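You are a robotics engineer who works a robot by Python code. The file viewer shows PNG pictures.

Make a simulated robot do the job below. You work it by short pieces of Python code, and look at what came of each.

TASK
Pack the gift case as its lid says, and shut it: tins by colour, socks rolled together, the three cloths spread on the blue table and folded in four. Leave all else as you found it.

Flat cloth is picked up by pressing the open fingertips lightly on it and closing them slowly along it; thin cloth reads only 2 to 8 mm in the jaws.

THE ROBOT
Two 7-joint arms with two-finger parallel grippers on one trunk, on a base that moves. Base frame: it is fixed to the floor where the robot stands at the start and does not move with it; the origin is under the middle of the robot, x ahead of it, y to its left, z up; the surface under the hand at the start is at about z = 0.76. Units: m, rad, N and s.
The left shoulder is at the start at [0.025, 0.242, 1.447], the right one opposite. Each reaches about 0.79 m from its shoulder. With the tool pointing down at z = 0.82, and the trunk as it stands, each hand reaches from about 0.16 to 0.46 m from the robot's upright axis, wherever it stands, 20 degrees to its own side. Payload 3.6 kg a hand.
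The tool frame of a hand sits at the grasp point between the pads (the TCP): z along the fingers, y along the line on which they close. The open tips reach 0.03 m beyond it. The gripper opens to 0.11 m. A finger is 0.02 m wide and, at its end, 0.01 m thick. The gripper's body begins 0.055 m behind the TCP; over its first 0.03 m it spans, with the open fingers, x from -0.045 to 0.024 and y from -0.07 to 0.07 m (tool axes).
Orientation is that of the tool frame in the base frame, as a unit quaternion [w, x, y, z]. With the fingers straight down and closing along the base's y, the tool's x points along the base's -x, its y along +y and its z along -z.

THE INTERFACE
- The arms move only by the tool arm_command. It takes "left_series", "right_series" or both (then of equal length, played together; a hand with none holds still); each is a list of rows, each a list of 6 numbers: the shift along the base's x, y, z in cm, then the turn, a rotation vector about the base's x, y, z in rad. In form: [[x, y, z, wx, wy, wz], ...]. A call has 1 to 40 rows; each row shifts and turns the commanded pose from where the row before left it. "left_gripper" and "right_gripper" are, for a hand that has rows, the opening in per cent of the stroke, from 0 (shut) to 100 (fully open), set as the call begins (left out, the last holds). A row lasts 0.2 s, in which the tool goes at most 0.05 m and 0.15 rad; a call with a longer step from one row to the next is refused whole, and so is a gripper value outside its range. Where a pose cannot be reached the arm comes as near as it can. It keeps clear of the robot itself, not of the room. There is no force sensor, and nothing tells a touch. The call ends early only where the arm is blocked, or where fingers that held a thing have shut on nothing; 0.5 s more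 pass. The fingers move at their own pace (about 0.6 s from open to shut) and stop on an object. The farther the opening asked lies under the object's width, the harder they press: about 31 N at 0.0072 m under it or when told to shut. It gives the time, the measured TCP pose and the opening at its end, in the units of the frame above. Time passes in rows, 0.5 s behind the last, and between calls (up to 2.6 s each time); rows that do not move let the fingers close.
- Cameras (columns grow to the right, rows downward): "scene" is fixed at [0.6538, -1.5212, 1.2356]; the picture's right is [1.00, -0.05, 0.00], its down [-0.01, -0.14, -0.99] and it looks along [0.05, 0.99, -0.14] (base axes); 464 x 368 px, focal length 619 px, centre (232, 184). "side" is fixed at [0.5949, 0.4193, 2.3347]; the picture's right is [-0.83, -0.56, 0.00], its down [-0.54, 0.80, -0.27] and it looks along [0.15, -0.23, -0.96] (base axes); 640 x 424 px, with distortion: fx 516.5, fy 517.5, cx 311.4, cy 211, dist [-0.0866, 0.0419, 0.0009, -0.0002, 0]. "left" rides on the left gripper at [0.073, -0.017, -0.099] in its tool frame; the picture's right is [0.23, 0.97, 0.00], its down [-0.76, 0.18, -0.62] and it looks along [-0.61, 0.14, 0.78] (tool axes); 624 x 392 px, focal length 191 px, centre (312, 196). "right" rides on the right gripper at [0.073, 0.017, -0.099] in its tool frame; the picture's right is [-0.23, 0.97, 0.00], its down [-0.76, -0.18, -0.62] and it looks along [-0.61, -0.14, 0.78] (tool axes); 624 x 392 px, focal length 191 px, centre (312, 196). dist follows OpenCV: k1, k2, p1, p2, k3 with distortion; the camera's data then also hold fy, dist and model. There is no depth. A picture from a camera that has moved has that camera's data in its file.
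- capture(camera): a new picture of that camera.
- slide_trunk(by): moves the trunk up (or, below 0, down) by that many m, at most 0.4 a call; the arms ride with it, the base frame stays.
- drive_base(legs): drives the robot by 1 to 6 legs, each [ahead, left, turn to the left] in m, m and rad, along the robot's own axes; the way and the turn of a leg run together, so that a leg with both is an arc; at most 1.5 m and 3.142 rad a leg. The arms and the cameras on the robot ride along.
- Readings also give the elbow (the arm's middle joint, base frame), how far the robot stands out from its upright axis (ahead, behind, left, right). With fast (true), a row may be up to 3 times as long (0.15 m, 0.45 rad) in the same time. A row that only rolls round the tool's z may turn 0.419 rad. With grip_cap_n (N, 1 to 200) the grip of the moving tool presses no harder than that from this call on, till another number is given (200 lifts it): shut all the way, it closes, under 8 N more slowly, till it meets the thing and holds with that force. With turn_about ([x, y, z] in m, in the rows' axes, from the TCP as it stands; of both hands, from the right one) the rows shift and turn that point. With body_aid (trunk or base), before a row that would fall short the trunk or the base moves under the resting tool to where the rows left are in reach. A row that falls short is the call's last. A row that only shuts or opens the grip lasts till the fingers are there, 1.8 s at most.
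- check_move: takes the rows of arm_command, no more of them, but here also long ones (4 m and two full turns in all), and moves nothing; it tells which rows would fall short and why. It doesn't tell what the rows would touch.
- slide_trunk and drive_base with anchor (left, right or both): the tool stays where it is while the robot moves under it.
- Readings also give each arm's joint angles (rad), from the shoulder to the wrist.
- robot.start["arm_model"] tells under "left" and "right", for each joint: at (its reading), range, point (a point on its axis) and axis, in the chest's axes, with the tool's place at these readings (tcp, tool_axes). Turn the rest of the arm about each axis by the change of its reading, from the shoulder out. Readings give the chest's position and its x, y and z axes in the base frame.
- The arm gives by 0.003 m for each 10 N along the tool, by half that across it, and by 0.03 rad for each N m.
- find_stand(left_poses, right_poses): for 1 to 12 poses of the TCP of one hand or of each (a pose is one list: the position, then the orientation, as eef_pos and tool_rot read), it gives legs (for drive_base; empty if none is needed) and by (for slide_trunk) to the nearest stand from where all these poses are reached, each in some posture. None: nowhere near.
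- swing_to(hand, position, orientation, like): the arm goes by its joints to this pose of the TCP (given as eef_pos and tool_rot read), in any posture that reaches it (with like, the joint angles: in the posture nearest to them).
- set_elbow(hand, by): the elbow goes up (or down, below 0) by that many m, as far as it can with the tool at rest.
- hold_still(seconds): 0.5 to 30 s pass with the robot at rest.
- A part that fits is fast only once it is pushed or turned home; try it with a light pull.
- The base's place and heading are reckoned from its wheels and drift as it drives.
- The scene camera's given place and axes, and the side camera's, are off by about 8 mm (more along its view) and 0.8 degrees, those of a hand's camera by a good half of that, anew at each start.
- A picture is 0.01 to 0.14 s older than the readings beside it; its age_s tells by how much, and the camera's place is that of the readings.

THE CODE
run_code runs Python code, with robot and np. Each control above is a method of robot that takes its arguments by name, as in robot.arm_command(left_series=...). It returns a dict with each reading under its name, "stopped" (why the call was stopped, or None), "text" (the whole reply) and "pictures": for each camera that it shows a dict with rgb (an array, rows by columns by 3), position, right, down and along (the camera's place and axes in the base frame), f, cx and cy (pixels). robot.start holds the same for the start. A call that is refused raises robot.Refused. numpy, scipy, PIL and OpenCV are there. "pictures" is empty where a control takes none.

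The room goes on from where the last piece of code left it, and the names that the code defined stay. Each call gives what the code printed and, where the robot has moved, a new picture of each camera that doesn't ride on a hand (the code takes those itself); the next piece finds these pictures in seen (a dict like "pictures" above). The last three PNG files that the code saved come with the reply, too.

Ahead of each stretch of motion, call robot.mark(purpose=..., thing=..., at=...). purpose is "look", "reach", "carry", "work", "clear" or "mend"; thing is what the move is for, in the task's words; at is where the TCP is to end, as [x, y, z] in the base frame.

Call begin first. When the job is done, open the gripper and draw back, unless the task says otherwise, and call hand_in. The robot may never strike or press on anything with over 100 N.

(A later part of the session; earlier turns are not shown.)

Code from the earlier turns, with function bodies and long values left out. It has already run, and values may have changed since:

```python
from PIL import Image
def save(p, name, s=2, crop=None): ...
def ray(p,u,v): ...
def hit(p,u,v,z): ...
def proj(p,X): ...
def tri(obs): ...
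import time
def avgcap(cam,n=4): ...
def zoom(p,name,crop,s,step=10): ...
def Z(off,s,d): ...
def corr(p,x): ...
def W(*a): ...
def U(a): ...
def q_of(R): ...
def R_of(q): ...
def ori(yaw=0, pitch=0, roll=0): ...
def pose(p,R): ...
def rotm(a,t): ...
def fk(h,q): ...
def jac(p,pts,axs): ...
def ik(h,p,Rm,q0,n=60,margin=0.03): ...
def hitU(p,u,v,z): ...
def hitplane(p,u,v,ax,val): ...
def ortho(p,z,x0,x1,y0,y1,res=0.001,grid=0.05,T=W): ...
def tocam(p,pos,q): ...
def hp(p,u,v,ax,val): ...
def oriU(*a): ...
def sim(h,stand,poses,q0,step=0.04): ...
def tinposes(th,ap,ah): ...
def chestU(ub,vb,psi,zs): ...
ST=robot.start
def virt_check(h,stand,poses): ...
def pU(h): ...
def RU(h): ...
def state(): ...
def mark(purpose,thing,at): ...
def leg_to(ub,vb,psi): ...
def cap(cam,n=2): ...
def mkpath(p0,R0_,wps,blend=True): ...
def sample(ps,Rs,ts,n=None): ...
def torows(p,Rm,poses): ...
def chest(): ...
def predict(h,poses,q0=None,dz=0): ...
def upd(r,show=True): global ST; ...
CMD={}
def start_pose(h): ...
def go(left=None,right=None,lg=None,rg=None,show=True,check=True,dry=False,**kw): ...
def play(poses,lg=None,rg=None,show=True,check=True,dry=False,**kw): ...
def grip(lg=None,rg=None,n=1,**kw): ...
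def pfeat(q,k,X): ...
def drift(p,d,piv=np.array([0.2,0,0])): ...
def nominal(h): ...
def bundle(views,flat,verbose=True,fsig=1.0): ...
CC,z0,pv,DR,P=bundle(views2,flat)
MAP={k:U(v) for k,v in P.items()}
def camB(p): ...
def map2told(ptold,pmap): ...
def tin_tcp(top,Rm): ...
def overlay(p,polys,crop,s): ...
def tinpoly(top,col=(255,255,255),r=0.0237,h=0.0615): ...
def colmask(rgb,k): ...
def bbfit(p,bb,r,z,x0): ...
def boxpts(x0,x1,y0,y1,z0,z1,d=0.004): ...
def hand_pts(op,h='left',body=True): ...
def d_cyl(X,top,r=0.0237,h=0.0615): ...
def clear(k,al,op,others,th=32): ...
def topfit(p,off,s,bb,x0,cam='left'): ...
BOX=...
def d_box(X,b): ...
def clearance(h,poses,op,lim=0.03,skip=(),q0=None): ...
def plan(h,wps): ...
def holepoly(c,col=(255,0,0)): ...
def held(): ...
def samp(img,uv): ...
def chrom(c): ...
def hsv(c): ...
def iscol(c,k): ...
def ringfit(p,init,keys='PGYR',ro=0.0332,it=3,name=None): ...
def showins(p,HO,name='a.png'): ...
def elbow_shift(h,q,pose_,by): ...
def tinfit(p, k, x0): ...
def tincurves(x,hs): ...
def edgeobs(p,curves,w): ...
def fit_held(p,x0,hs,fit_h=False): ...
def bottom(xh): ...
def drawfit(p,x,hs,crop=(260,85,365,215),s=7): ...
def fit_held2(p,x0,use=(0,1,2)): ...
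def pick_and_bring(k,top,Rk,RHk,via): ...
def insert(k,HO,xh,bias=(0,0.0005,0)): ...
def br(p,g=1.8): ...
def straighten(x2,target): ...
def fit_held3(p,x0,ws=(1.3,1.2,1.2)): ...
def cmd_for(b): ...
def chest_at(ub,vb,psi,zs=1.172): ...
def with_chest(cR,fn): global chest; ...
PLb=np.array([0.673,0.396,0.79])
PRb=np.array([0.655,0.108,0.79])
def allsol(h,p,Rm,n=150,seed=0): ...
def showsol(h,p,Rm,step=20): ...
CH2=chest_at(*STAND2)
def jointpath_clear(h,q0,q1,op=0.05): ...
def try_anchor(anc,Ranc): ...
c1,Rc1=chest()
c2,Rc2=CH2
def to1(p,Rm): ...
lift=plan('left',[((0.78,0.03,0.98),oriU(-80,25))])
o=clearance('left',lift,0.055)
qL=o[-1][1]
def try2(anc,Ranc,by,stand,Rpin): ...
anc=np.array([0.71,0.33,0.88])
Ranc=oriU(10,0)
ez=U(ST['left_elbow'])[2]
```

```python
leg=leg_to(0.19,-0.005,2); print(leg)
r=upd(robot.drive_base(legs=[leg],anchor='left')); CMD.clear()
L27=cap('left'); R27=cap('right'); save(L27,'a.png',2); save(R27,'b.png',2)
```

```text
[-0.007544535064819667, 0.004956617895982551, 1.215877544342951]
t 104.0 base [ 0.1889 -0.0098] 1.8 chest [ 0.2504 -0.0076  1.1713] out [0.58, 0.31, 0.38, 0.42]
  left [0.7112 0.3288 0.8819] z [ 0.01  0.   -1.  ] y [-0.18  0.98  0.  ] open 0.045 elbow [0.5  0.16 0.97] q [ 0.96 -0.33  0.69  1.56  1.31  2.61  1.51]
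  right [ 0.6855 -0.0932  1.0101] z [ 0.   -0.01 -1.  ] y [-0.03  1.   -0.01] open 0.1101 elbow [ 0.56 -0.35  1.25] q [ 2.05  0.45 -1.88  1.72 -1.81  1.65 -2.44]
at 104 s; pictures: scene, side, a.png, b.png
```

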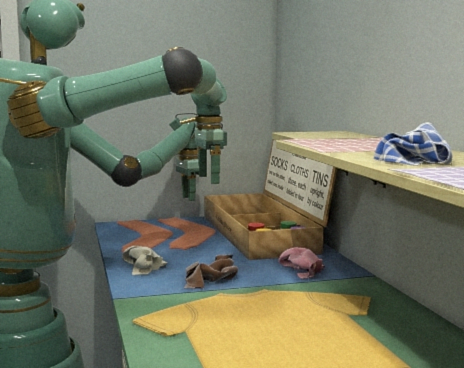

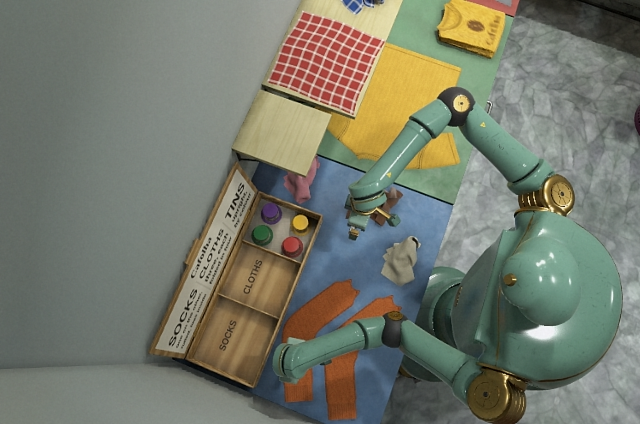

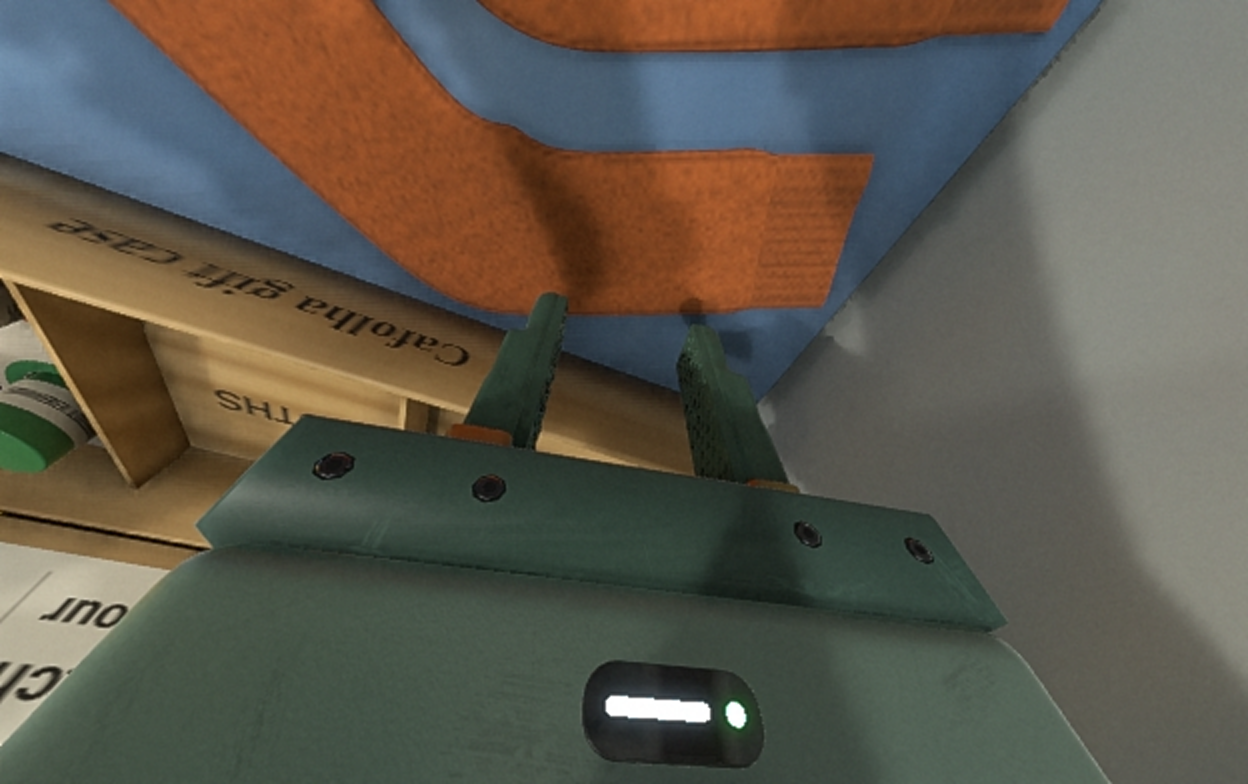

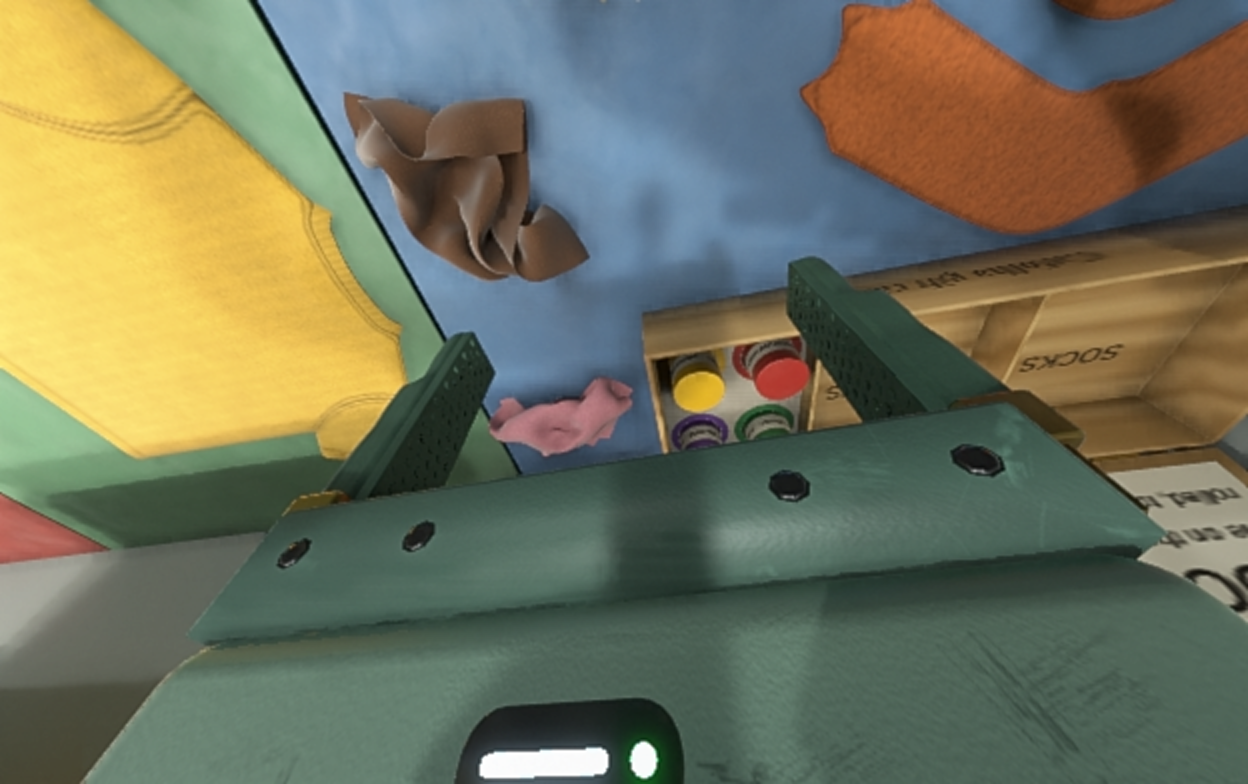

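```python
qL=corr(L27,CC['left']); qR=corr(R27,CC['right'])
for q,k,px in[(qL,'Bcn',(874,155)),(qL,'Bcf',(825,305)),(qL,'Acf',(1049,32)),(qR,'Bn',(846,5)),(qR,'Bf',(800,92)),(qR,'br',(589,258)),(qR,'bFR',(646,358))]:
    print(k,hitU(q,px[0]/2,px[1]/2,MAP[k][2])-MAP[k])
RL1=oriU(25); RR1=oriU(-31)
psL=plan('left',[(PLb+[0,0,0.03],RL1),(PLb,RL1),(PLb+[-0.135,0,0.0],RL1)]); clearance('left',psL,0.045,lim=0.05,skip=('table',))
psR=plan('right',[(PRb+[0,0,0.03],RR1),(PRb,RR1),(PRb+[-0.135,0,0.0],RR1)]); o=clearance('right',psR,0.045,lim=0.05,skip=('table',)); print(o[-5][1])
zoom(L27,'a.png',(340,0,560,170),6);
```

```text
Bcn [-0.0026  0.0022 -0.    ]
Bcf [-0.0004  0.0055 -0.    ]
Acf [-0.0017  0.0048 -0.    ]
Bn [-0.0025 -0.0015 -0.    ]
Bf [-0.002  -0.0012 -0.    ]
br [ 0.0012 -0.0014  0.    ]
bFR [ 0.0001 -0.0001  0.    ]
left 7 rows; ik err 0.0001 end q [ 0.49 -0.28  0.82  2.01  1.56  2.64  1.47] elbow [0.38 0.17 0.89] {('wall', 'arm'): (0.029, 2), ('wall', 'hand'): (0.017, 2)}
right 12 rows; ik err 0.0001 end q [ 1.51 -0.18 -1.98  1.55 -2.21  1.43 -1.16] elbow [ 0.57 -0.16  1.09] {}
[ 1.524  -0.2105 -1.921   1.0546 -2.0133  1.4283 -1.6694]
at 104 s; pictures: a.png
```

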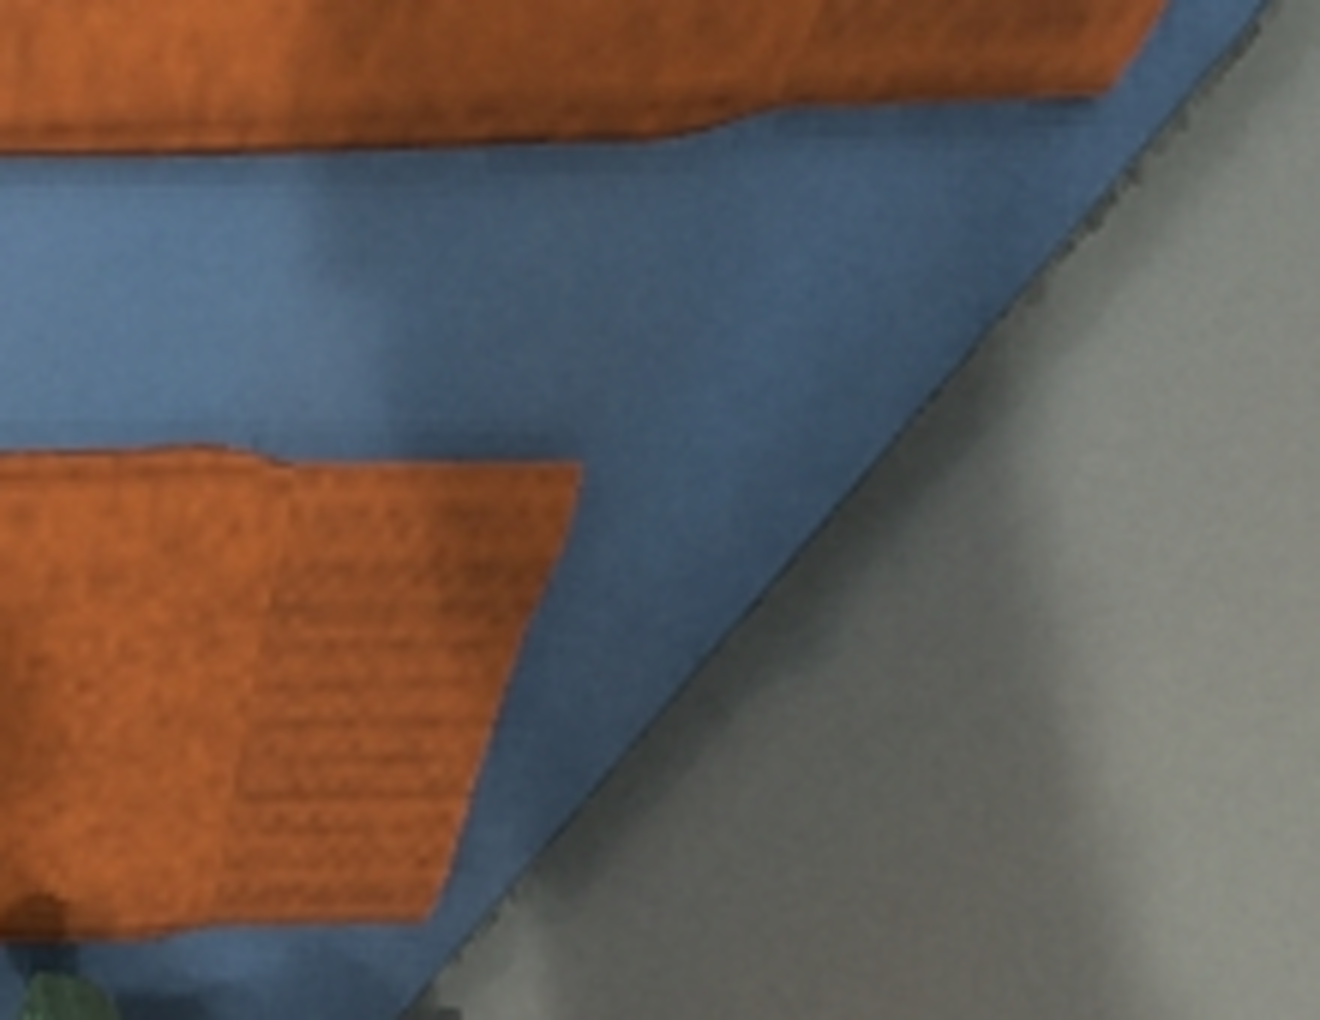

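```python
OFF={'left':np.array([-0.002,0.004,0]),'right':np.array([-0.002,-0.001,0])}
dL=np.array([-0.416,0.909,0]); dR=np.array([-0.515,-0.857,0])   # outward along leg and foot
cuffB=(MAP['Bcn']+MAP['Bcf'])/2; PLb=np.r_[(cuffB-0.045*dL)[:2],0]+OFF['left']
PRb=np.array([0.6235+0.0,0.060,0])-0.052*dR+OFF['right']; print(PLb,PRb)
def Zs(p,z): return np.r_[p[:2],z]
mark('reach','sock',Zs(PRb,0.80))
go(right=[((0.675,-0.03,0.96),oriU(-8),0.04)],rg=0,grip_cap_n=7,show=False); print(ST['time'],ST['right_opening'])
go(left=[(Zs(PLb,0.83),RL1),(Zs(PLb,0.803),RL1,0.012)],right=[(Zs(PRb,0.85),RR1),(Zs(PRb,0.803),RR1,0.015)],lg=0.045,rg=0.045)
def two(name='a.png',crop=(170,40,450,260),s=3):
    a=cap('left'); b=cap('right'); Image.fromarray(np.hstack([zoom(a,None,crop,s),zoom(b,None,crop,s)])).save(name); return a,b
L28,R28=two()
```

```text
[0.6732 0.3985 0.    ] [0.6483 0.1036 0.    ]
105.1 0.0981
left err mm [-0.2  0.3 -0.3] rot [ 0.     0.    -0.004]
right err mm [ 0.2 -0.   0. ] rot [0.    0.    0.001]
t 107.6 base [ 0.1889 -0.0098] 1.8 chest [ 0.2503 -0.0073  1.1713] out [0.55, 0.31, 0.45, 0.3]
  left [0.6729 0.3987 0.8027] z [ 0.  0. -1.] y [-0.42  0.91  0.  ] open 0.045 elbow [0.46 0.21 0.93] q [ 0.78 -0.16  0.72  1.52  1.7   2.42  1.88]
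  right [0.6485 0.1035 0.803 ] z [ 0.  0. -1.] y [0.51 0.86 0.  ] open 0.0651 elbow [ 0.57 -0.15  1.1 ] q [ 1.54 -0.19 -1.94  1.12 -2.    1.41 -1.62]
at 109 s; pictures: scene, side, a.png
```

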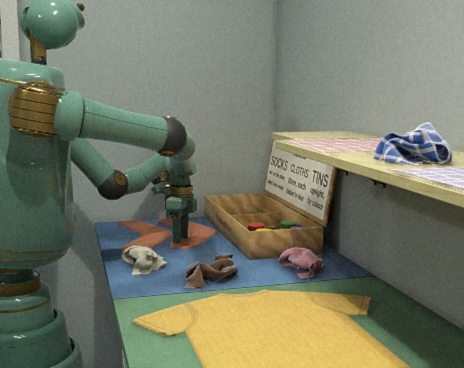

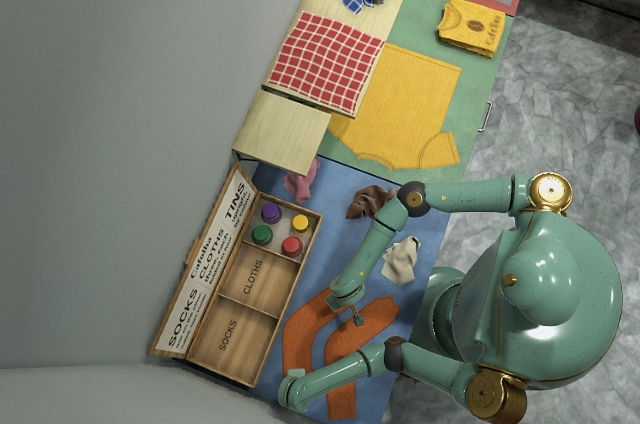

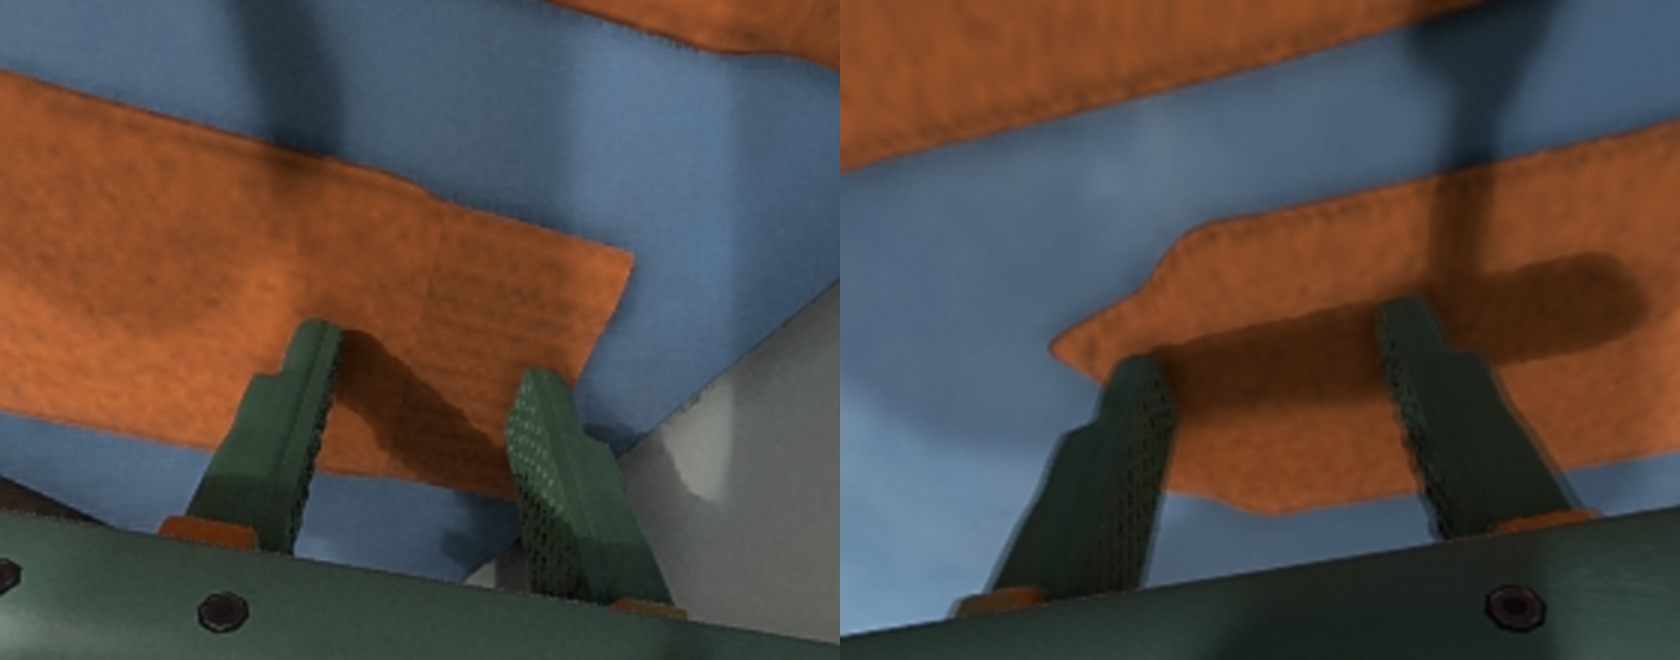

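```python
def ez(h): return pU(h)[2]-CMD[h][0][2]
def touch(hands,z1,step=0.002,thr=0.0009,zmin=0.783):
    e0={h:ez(h) for h in hands}; todo=list(hands)
    go(**{h:[(Zs(CMD[h][0],z1[h] if isinstance(z1,dict) else z1),None,0.005)] for h in hands},show=False,check=False)
    while True:
        print({h:(round(CMD[h][0][2],4),round((ez(h)-e0[h])*1000,1),ST[h+'_opening']) for h in hands})
        todo=[h for h in todo if ez(h)-e0[h]<thr and CMD[h][0][2]>zmin]
        if not todo: break
        go(**{h:[(CMD[h][0]-[0,0,step],None,0.005)] for h in todo},show=False,check=False)
touch(['left','right'],0.793)
L28,R28=two()
```

```text
{'left': (np.float64(0.793), np.float64(1.7), 0.045), 'right': (np.float64(0.793), np.float64(0.5), 0.0441)}
{'left': (np.float64(0.793), np.float64(1.8), 0.045), 'right': (np.float64(0.791), np.float64(2.0), 0.0441)}
at 110 s; pictures: scene, side, a.png
```

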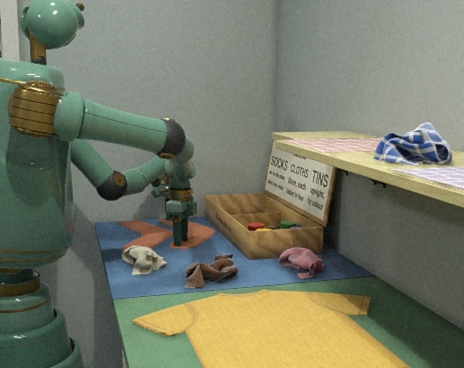

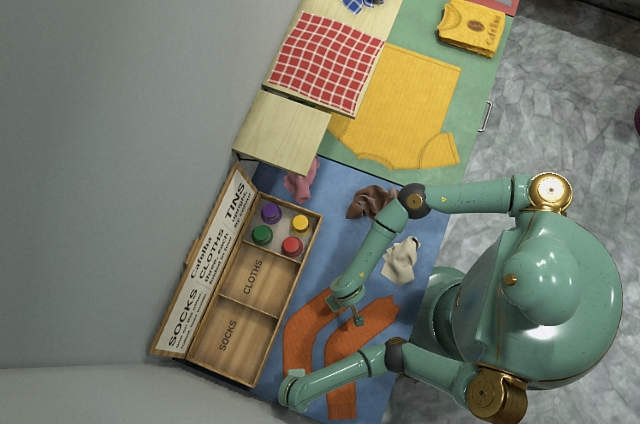

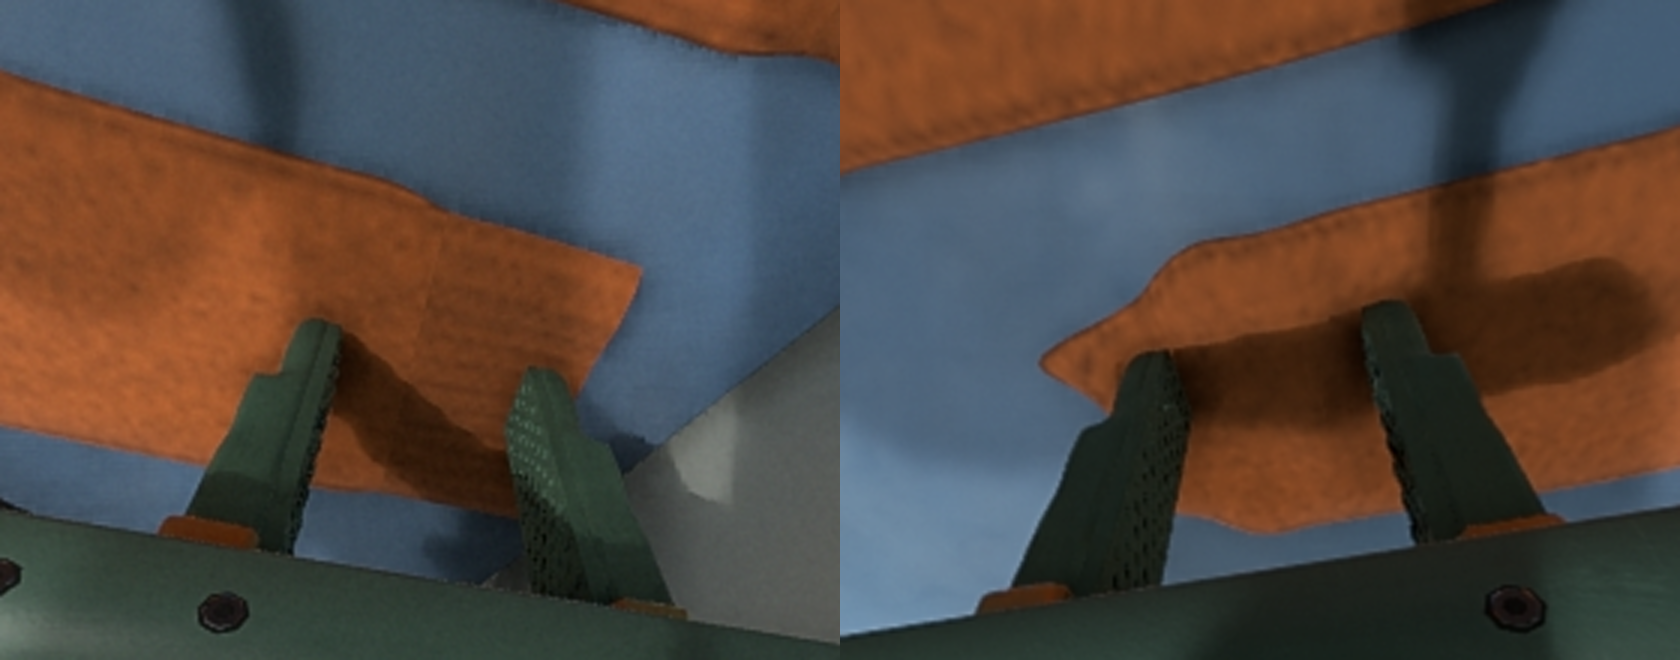

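```python
mark('work','sock',CMD['right'][0]-0.019*dR)
go(left=[(CMD['left'][0]-0.019*dL,None,0.00125)],right=[(CMD['right'][0]-0.019*dR,None,0.00125)],lg=0,rg=0,grip_cap_n=7)
L29,R29=two(); state()
```

```text
left err mm [-0.3  1.3  1.4] rot [ 0.008 -0.001  0.002]
right err mm [-0.2 -1.   2.3] rot [-0.005 -0.002 -0.001]
t 113.9 base [ 0.1889 -0.0098] 1.8 chest [ 0.2498 -0.0074  1.1712] out [0.55, 0.31, 0.43, 0.31]
  left [0.6808 0.3825 0.7944] z [ 0.    0.01 -1.  ] y [-0.42  0.91  0.01] open 0.0039 elbow [0.46 0.2  0.93] q [ 0.78 -0.18  0.7   1.49  1.73  2.35  1.97]
  right [0.6579 0.1189 0.7933] z [ 0.   -0.01 -1.  ] y [ 0.52  0.86 -0.  ] open 0.0045 elbow [ 0.56 -0.13  1.09] q [ 1.5  -0.27 -1.95  0.95 -1.98  1.41 -1.7 ]
t 113.9 base [ 0.1889 -0.0098] 1.8 chest [ 0.2498 -0.0074  1.1712] out [0.55, 0.31, 0.43, 0.31]
  left [0.6808 0.3825 0.7944] z [ 0.    0.01 -1.  ] y [-0.42  0.91  0.01] open 0.0039 elbow [0.46 0.2  0.93] q [ 0.78 -0.18  0.7   1.49  1.73  2.35  1.97]
  right [0.6579 0.1189 0.7933] z [ 0.   -0.01 -1.  ] y [ 0.52  0.86 -0.  ] open 0.0045 elbow [ 0.56 -0.13  1.09] q [ 1.5  -0.27 -1.95  0.95 -1.98  1.41 -1.7 ]
at 114 s; pictures: scene, side, a.png
```

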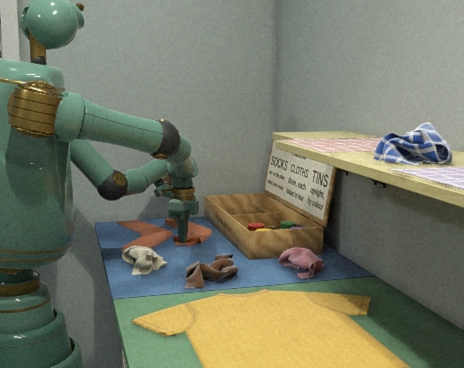

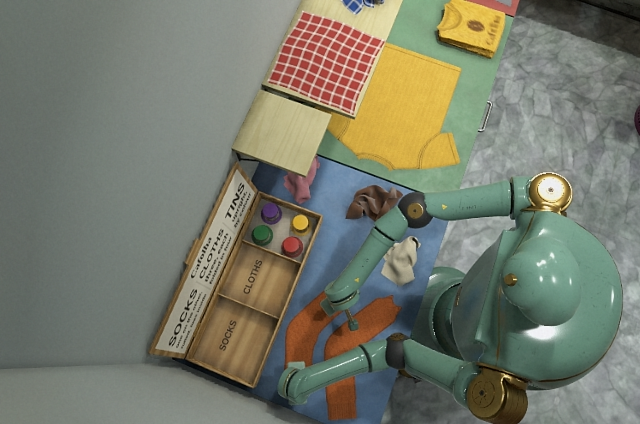

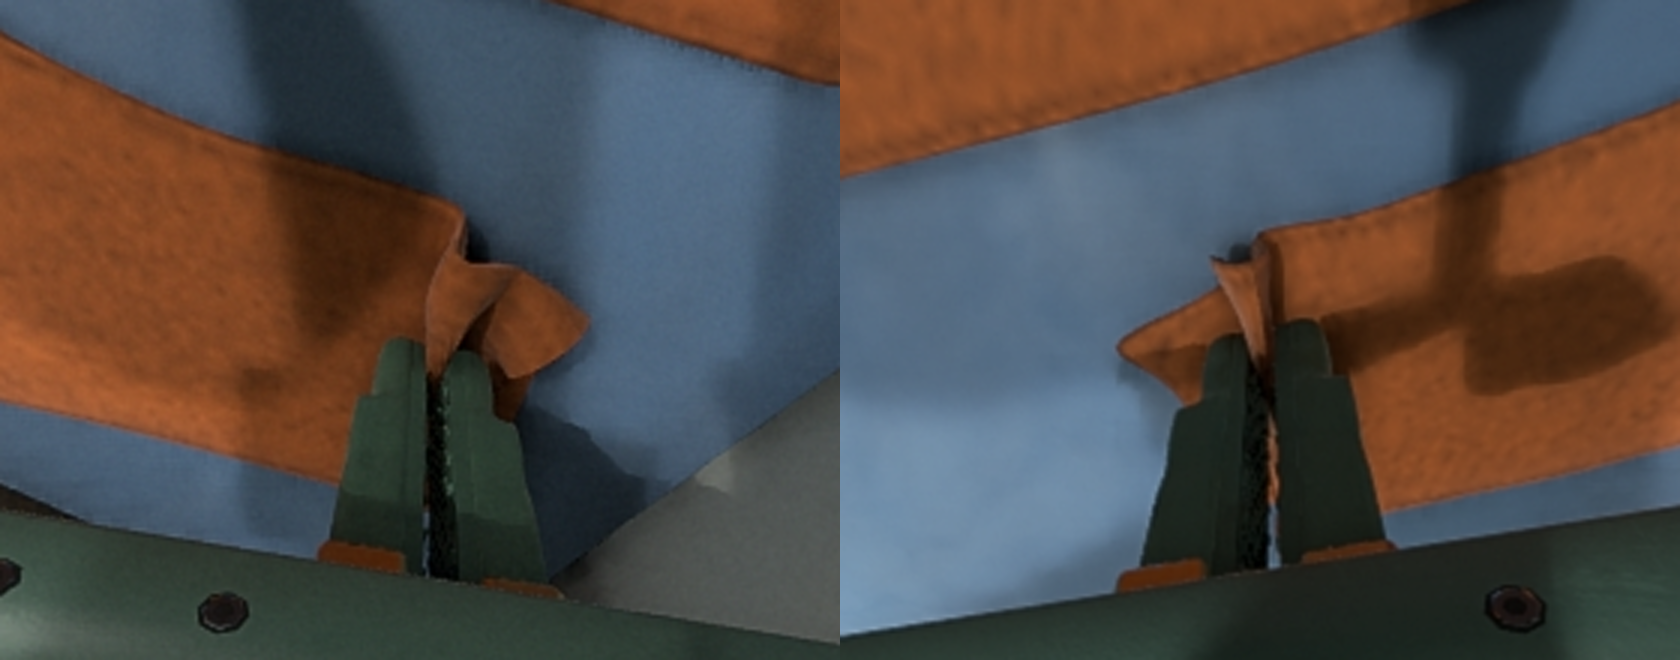

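```python
SH=(MAP['Acn']+MAP['Acf']+MAP['An']+MAP['Af']-MAP['Bcn']-MAP['Bcf']-MAP['Bn']-MAP['Bf'])/4*[1,1,0]; print(SH)
a,b=CMD['left'][0],CMD['right'][0]
def tr(p): return [(p+[-0.008,0,0.03],None,0.01),(p+[-0.04,0,0.06],None,0.015),(p+SH*0.8+[0,0,0.05],None,0.015),(p+SH*0.97+[0,0,0.022],None,0.01),(p+SH+[0,0,0.0055],None,0.007)]
mark('carry','sock',b+SH)
t=time.time(); go(left=tr(a),right=tr(b)); print(time.time()-t)
L30,R30=two(crop=(60,0,560,260),s=2)
def side(name='b.png',reg=(0.40,0.82,-0.32,0.48),res=0.0007,z=0.763,n=2):
    p=corr(cap('side',n),CC['side']); Image.fromarray(ortho(p,z,*reg,res=res)).save(name); return p
Sx=side()
```

```text
[-0.1356 -0.0004 -0.    ]
!! stopped in row 12 (left hand): the arm was blocked; the commanded pose is now the measured one ['stopped in row 12 (left hand): the arm was blocked; the commanded pose is now the measured one']
t 117.4 base [ 0.1923 -0.0081] 1.8 chest [ 0.2512 -0.0117  1.1713] out [0.46, 0.31, 0.48, 0.31]
  left [0.5871 0.3747 0.846 ] z [ 0.  0. -1.] y [-0.42  0.91 -0.  ] open 0.0039 elbow [0.32 0.41 0.92] q [0.31 0.6  0.03 1.98 2.51 2.88 2.46]
  right [0.5633 0.1152 0.8435] z [ 0.  0. -1.] y [0.52 0.86 0.  ] open 0.0045 elbow [ 0.57 -0.16  1.13] q [ 1.62 -0.18 -1.9   1.48 -2.09  1.49 -1.31]
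Traceback (most recent call last):
  File "code67", line 6, in <module>
    t=time.time(); go(left=tr(a),right=tr(b)); print(time.time()-t)
                   ~~^^^^^^^^^^^^^^^^^^^^^^^^
  File "code14", line 18, in go
    return play({h:sample(*x,n=n) for h,x in pl.items()},lg,rg,show,check,dry,**kw)
  File "code14", line 35, in play
    state(); raise RuntimeError('stopped')
             ^^^^^^^^^^^^^^^^^^^^^^^^^^^^^
RuntimeError: stopped
at 118 s; pictures: scene, side
```

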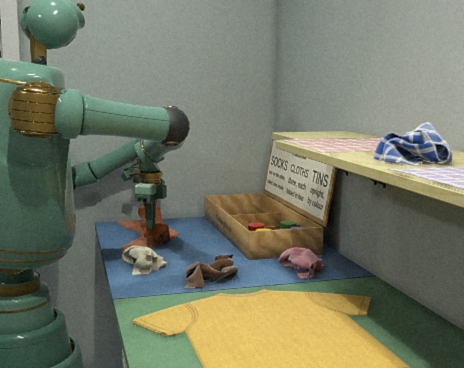

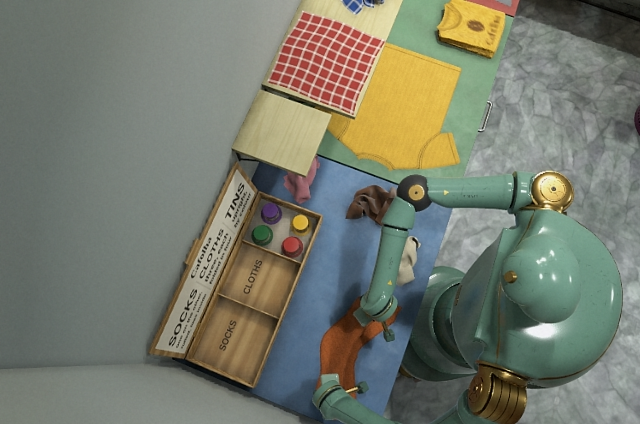

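```python
print(ST['text'])
L30,R30=two(crop=(60,0,560,260),s=2)
def side(name='b.png',reg=(0.40,0.82,-0.32,0.48),res=0.0007,z=0.763,n=2):
    p=corr(cap('side',n),CC['side']); Image.fromarray(ortho(p,z,*reg,res=res)).save(name); return p
Sx=side()
tgtL=a+SH+[0,0,0.0055]
for pit in(0,15,25):
    print('pitch',pit); 
    for sw,q,el in [s for s in allsol('left',tgtL,oriU(25,pit),120) if s[1][5]>0 and abs(s[0])>110][::3]: print('  ',round(sw),q.round(2),el.round(2))
```

```text
time: 117.4
left_eef_pos: [0.4937, 0.4913, 0.846]
left_tool_rot: [0.001, -0.319, 0.948, 0.0]
left_opening: 0.0039
left_joint angles: [0.311, 0.597, 0.031, 1.981, 2.512, 2.878, 2.464]
left_elbow: [0.2281, 0.4721, 0.9178]
right_eef_pos: [0.5258, 0.2327, 0.8435]
right_tool_rot: [0.002, 0.164, 0.986, 0.001]
right_opening: 0.0045
right_joint angles: [1.625, -0.183, -1.902, 1.475, -2.089, 1.491, -1.307]
right_elbow: [0.5941, -0.03, 1.1261]
left joints allow a turn about the tool's z of: [5.76, -0.524]
right joints allow a turn about the tool's z of: [4.712, -1.745]
trunk travel left (down, up): [-0.285, 0.479]
robot x, y, heading: [0.1896, 0.0331, 0.246]
stands out: [0.46, 0.31, 0.48, 0.31]
chest position: [0.2479, 0.0422, 1.1713]
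chest axes: [[0.9569, 0.2408, -0.1625], [-0.2436, 0.9699, 0.0031], [0.1584, 0.0366, 0.9867]]
stopped in row 12 (left hand): the arm was blocked; the commanded pose is now the measured one
pitch 0
   -157 [ 0.43 -0.24  0.71  2.03  1.47  2.84  1.42] [0.37 0.18 0.88]
   -157 [ 0.44 -0.24  0.71  2.03  1.47  2.83  1.41] [0.37 0.18 0.88]
   -156 [ 0.44 -0.24  0.72  2.03  1.47  2.82  1.42] [0.37 0.18 0.88]
   138 [0.09 0.61 0.08 2.03 2.84 2.47 2.8 ] [0.27 0.41 0.91]
pitch 15
   -171 [ 0.17 -0.15  0.55  2.18  2.17  2.36  2.06] [0.29 0.2  0.86]
   -164 [ 0.23 -0.23  0.63  2.18  2.11  2.33  1.96] [0.31 0.18 0.86]
   -151 [ 0.36 -0.38  0.78  2.18  2.03  2.25  1.81] [0.34 0.14 0.88]
   154 [-0.03  0.33  0.25  2.18  2.64  2.25  2.7 ] [0.23 0.34 0.88]
pitch 25
   -162 [ 0.15 -0.31  0.65  2.25  2.38  2.    2.14] [0.28 0.15 0.87]
   -157 [ 0.2  -0.37  0.71  2.25  2.35  1.98  2.06] [0.3  0.14 0.87]
   148 [-0.16  0.37  0.21  2.25  2.79  1.9   2.98] [0.2  0.35 0.89]
   179 [-0.   -0.07  0.46  2.25  2.51  2.01  2.43] [0.24 0.22 0.86]
at 118 s; pictures: a.png, b.png
```

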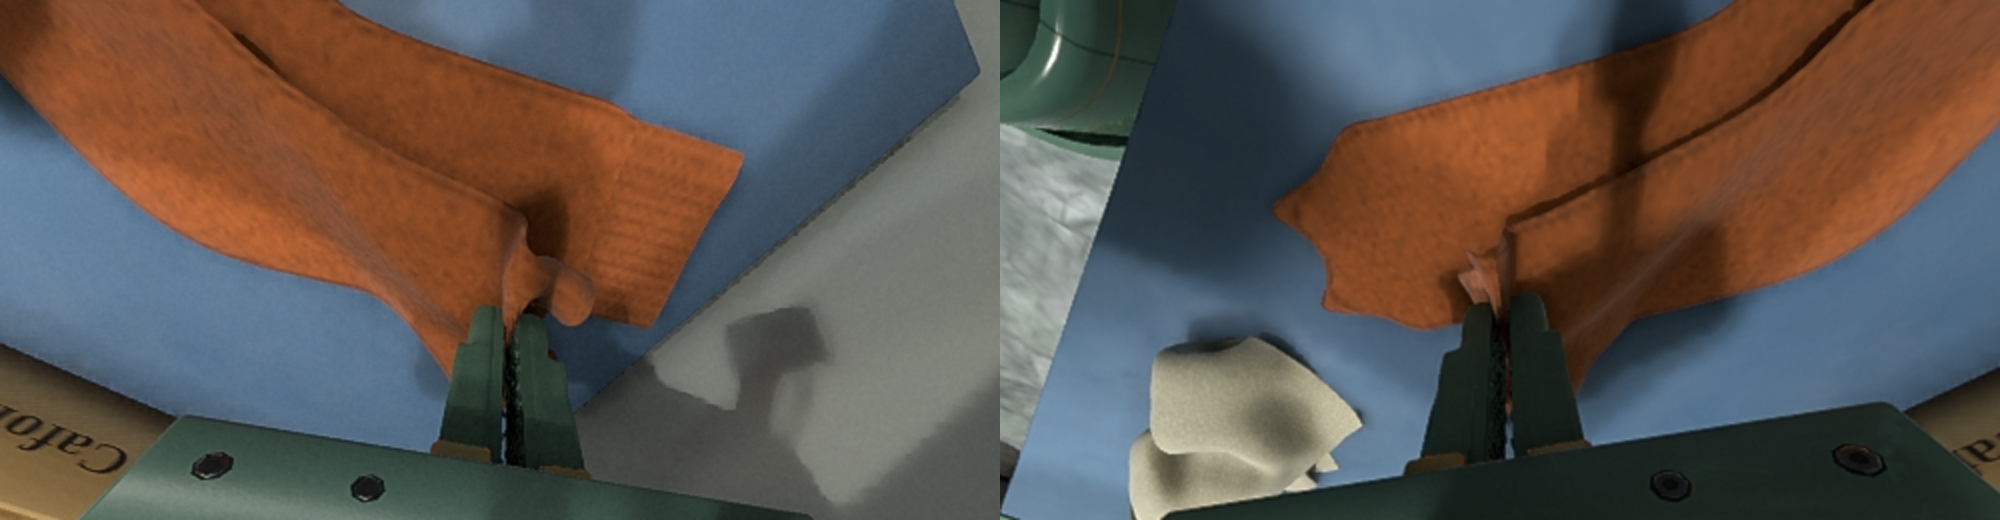

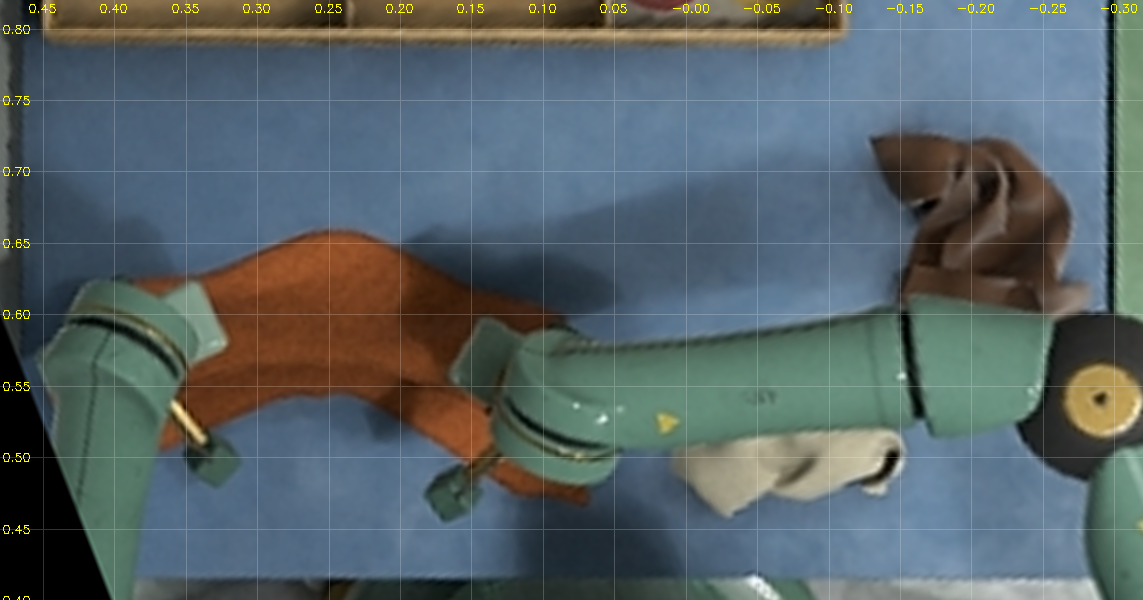

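```python
def tip2tcp(tip,Rm): return np.array(tip)-0.03*Rm[:,2]
CMD.clear()
tipL=pU('left')+0.03*RU('left')[:,2]
R20=oriU(25,20)
wp=[(tip2tcp(tipL+[-0.005,-0.004,0],R20),R20,0.02)]
ps=plan('left',wp); o=predict('left',ps); print([ (round(x[0],4),x[1].round(2),x[2][3].round(3),x[2][4].round(3)) for x in o])
c,Rc=chest(); print((fk('left',ST['left_joint angles'])[2]@Rc.T+c).round(3))
mark('mend','sock',wp[0][0])
go(left=wp); print(ST['chest axes'])
```

```text
[(np.float64(0.0001), array([0.23, 0.5 , 0.11, 2.08, 2.45, 2.77, 2.48]), array([0.306, 0.386, 0.901]), array([0.399, 0.388, 0.929])), (np.float64(0.0001), array([0.17, 0.39, 0.18, 2.18, 2.41, 2.63, 2.5 ]), array([0.289, 0.354, 0.883]), array([0.379, 0.362, 0.915])), (np.float64(0.0001), array([0.1 , 0.25, 0.24, 2.26, 2.39, 2.45, 2.51]), array([0.271, 0.315, 0.868]), array([0.36 , 0.33 , 0.903]))]
[[0.265 0.163 1.169]
 [0.263 0.231 1.169]
 [0.272 0.284 1.093]
 [0.324 0.41  0.919]
 [0.418 0.409 0.943]
 [0.586 0.375 1.037]
 [0.586 0.375 0.982]]
left err mm [ 0.6  2.8 -0.4] rot [-0.001 -0.001 -0.002]
t 119.1 base [ 0.1925 -0.0077] 1.8 chest [ 0.251  -0.0079  1.1711] out [0.45, 0.31, 0.42, 0.3]
  left [0.5735 0.3691 0.8438] z [ 0.31  0.14 -0.94] y [-0.42  0.91 -0.  ] open 0.0039 elbow [0.27 0.32 0.87] q [0.1  0.26 0.23 2.26 2.4  2.45 2.52]
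  right [0.5633 0.1179 0.843 ] z [ 0. -0. -1.] y [ 0.52  0.86 -0.  ] open 0.0045 elbow [ 0.57 -0.16  1.13] q [ 1.62 -0.18 -1.9   1.48 -2.09  1.49 -1.31]
[[0.9571, 0.2402, -0.1623], [-0.2434, 0.9699, -0.0001], [0.1574, 0.0396, 0.9867]]
at 119 s; pictures: scene, side
```

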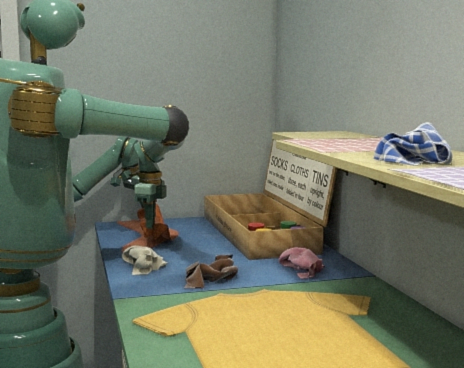

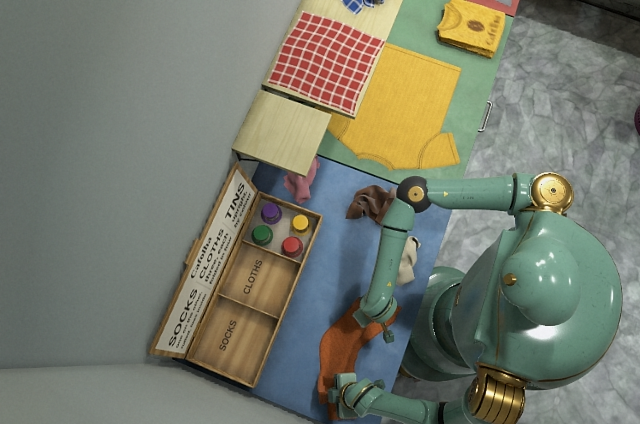

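```python
BOX['wall']=((-1,0.465,0),(1.3,0.8,3))
L31=cap('left');R31=cap('right')
qR=corr(R30,CC['right']); qL=corr(L31,CC['left'])
for k,px in[('An',(60+273/2,210/2)),('Af',(60+323/2,308/2))]: print(k,hitU(qR,*px,MAP[k][2])-MAP[k])
pol=[([MAP[k]+OFF['left'] for k in('Acn','Acf')],(255,255,255))]
Image.fromarray(np.hstack([overlay(qL,pol,(250,20,500,240),4),overlay(corr(R31,CC['right']),[([MAP[k]+OFF['right'] for k in('An','Af')],(255,255,255))],(130,20,380,240),4)])).save('a.png')
```

```text
An [ 0.0057  0.0023 -0.    ]
Af [ 0.0044  0.0009 -0.    ]
at 119 s; pictures: a.png
```

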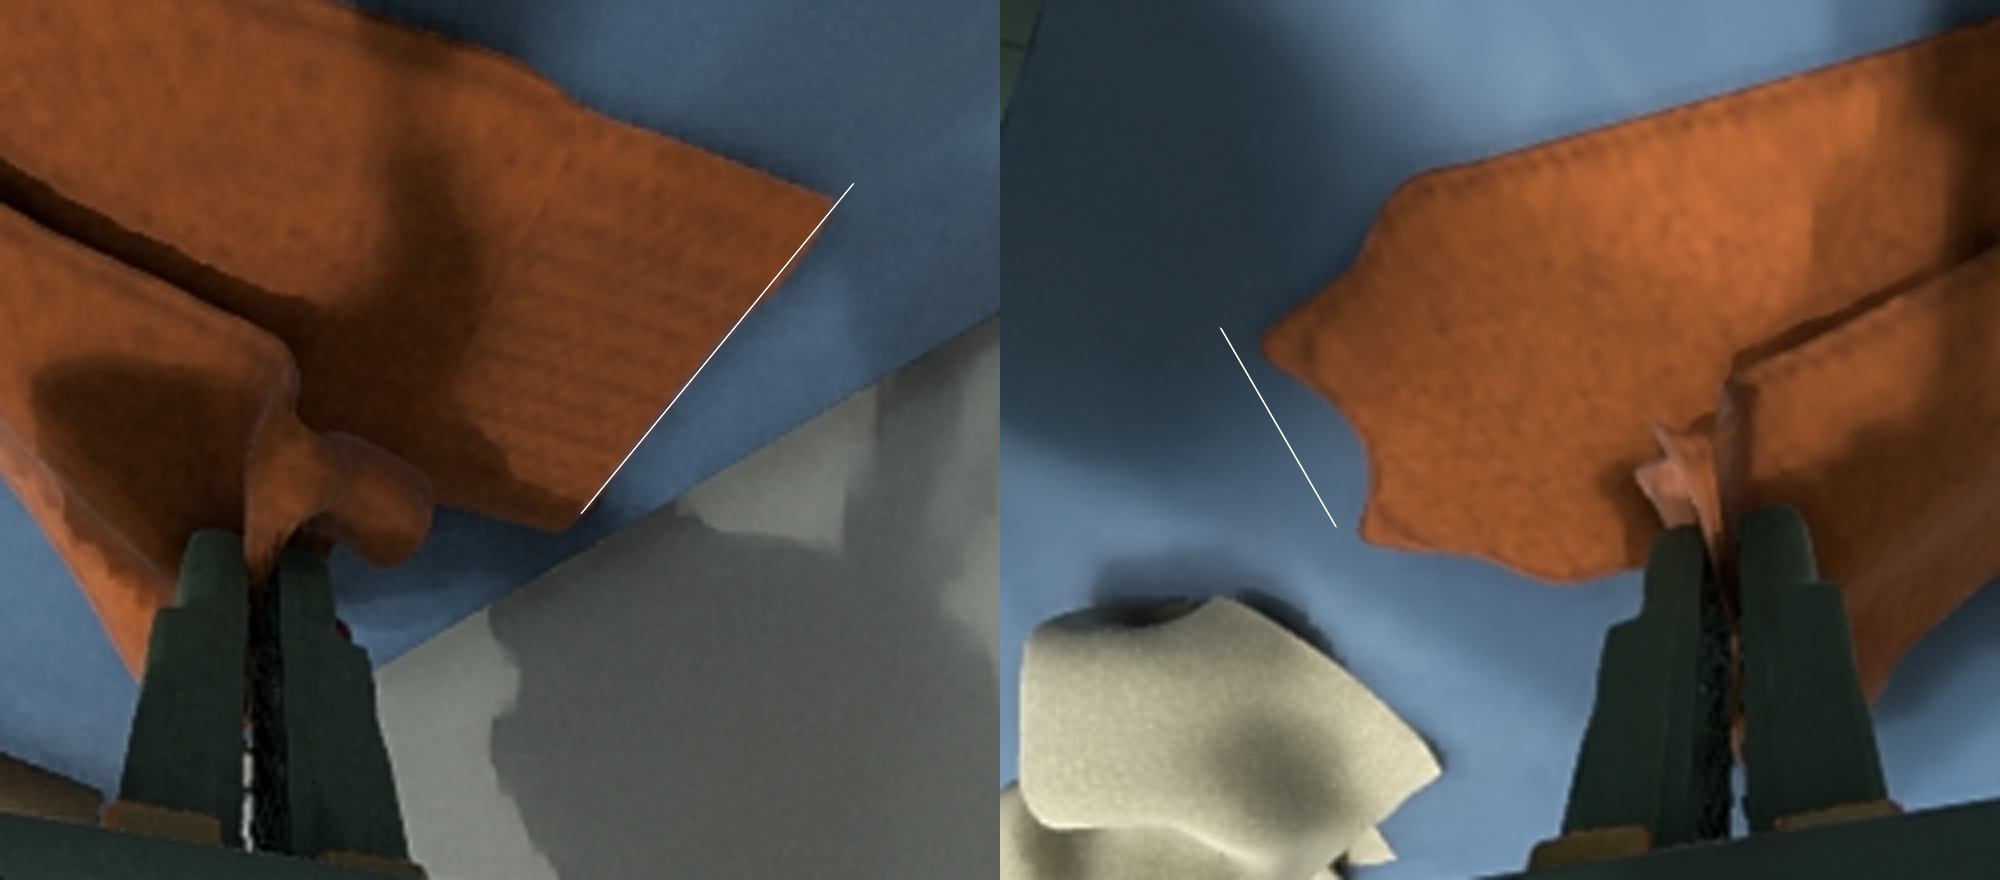

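```python
qR=corr(R31,CC['right'])
dRr=np.mean([hitU(qR,130+(px[0]-1000)/4,20+px[1]/4,0.761)-MAP[k] for k,px in[('An',(1260,347)),('Af',(1362,541))]],0)
dLl=np.mean([hitU(qL,250+px[0]/4,20+px[1]/4,0.761)-MAP[k] for k,px in[('Acn',(836,202)),('Acf',(568,532))]],0); print(dLl,dRr)
dLl[2]=dRr[2]=0
tL=a+SH+dLl-OFF['left']; tR_=b+SH+dRr-OFF['right']; OFF={'left':dLl,'right':dRr}
tipL=Zs(tL,0.7645+0.0025+0.003); tR_=Zs(tR_,0.793+0.0025)
wl=[(tip2tcp(tipL+[0.004,0,0.02],R20),R20,0.01),(tip2tcp(tipL,R20),R20,0.006)]; wr=[(tR_+[0.003,0,0.02],None,0.01),(tR_,None,0.006)]
clearance('left',plan('left',wl),0.045,lim=0.05)
mark('carry','sock',tR_)
go(left=wl,right=wr)
L32,R32=two(crop=(60,0,560,260),s=2); Sx=side()
```

```text
[0.0024 0.0059 0.0002] [0.0051 0.0009 0.0003]
left 8 rows; ik err 0.0001 end q [-0.03  0.1   0.36  2.24  2.51  2.17  2.52] elbow [0.23 0.27 0.86] {('wall', 'hand'): (0.033, 4), ('table', 'hand'): (0.008, 7)}
left err mm [-0.   2.5  0.7] rot [-0.    -0.001 -0.005]
right err mm [-0.3  0.1  0.8] rot [ 0.001 -0.003  0.   ]
t 121.2 base [ 0.1925 -0.0077] 1.8 chest [ 0.2502 -0.0082  1.1719] out [0.43, 0.31, 0.43, 0.31]
  left [0.5405 0.3809 0.7989] z [ 0.31  0.14 -0.94] y [-0.42  0.91 -0.  ] open 0.0039 elbow [0.24 0.26 0.86] q [-0.    0.04  0.4   2.24  2.47  2.18  2.44]
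  right [0.5292 0.1214 0.7963] z [ 0.01 -0.   -1.  ] y [0.52 0.86 0.  ] open 0.0045 elbow [ 0.56 -0.14  1.09] q [ 1.52 -0.23 -1.98  1.48 -2.17  1.43 -1.19]
at 121 s; pictures: scene, side, a.png, b.png
```

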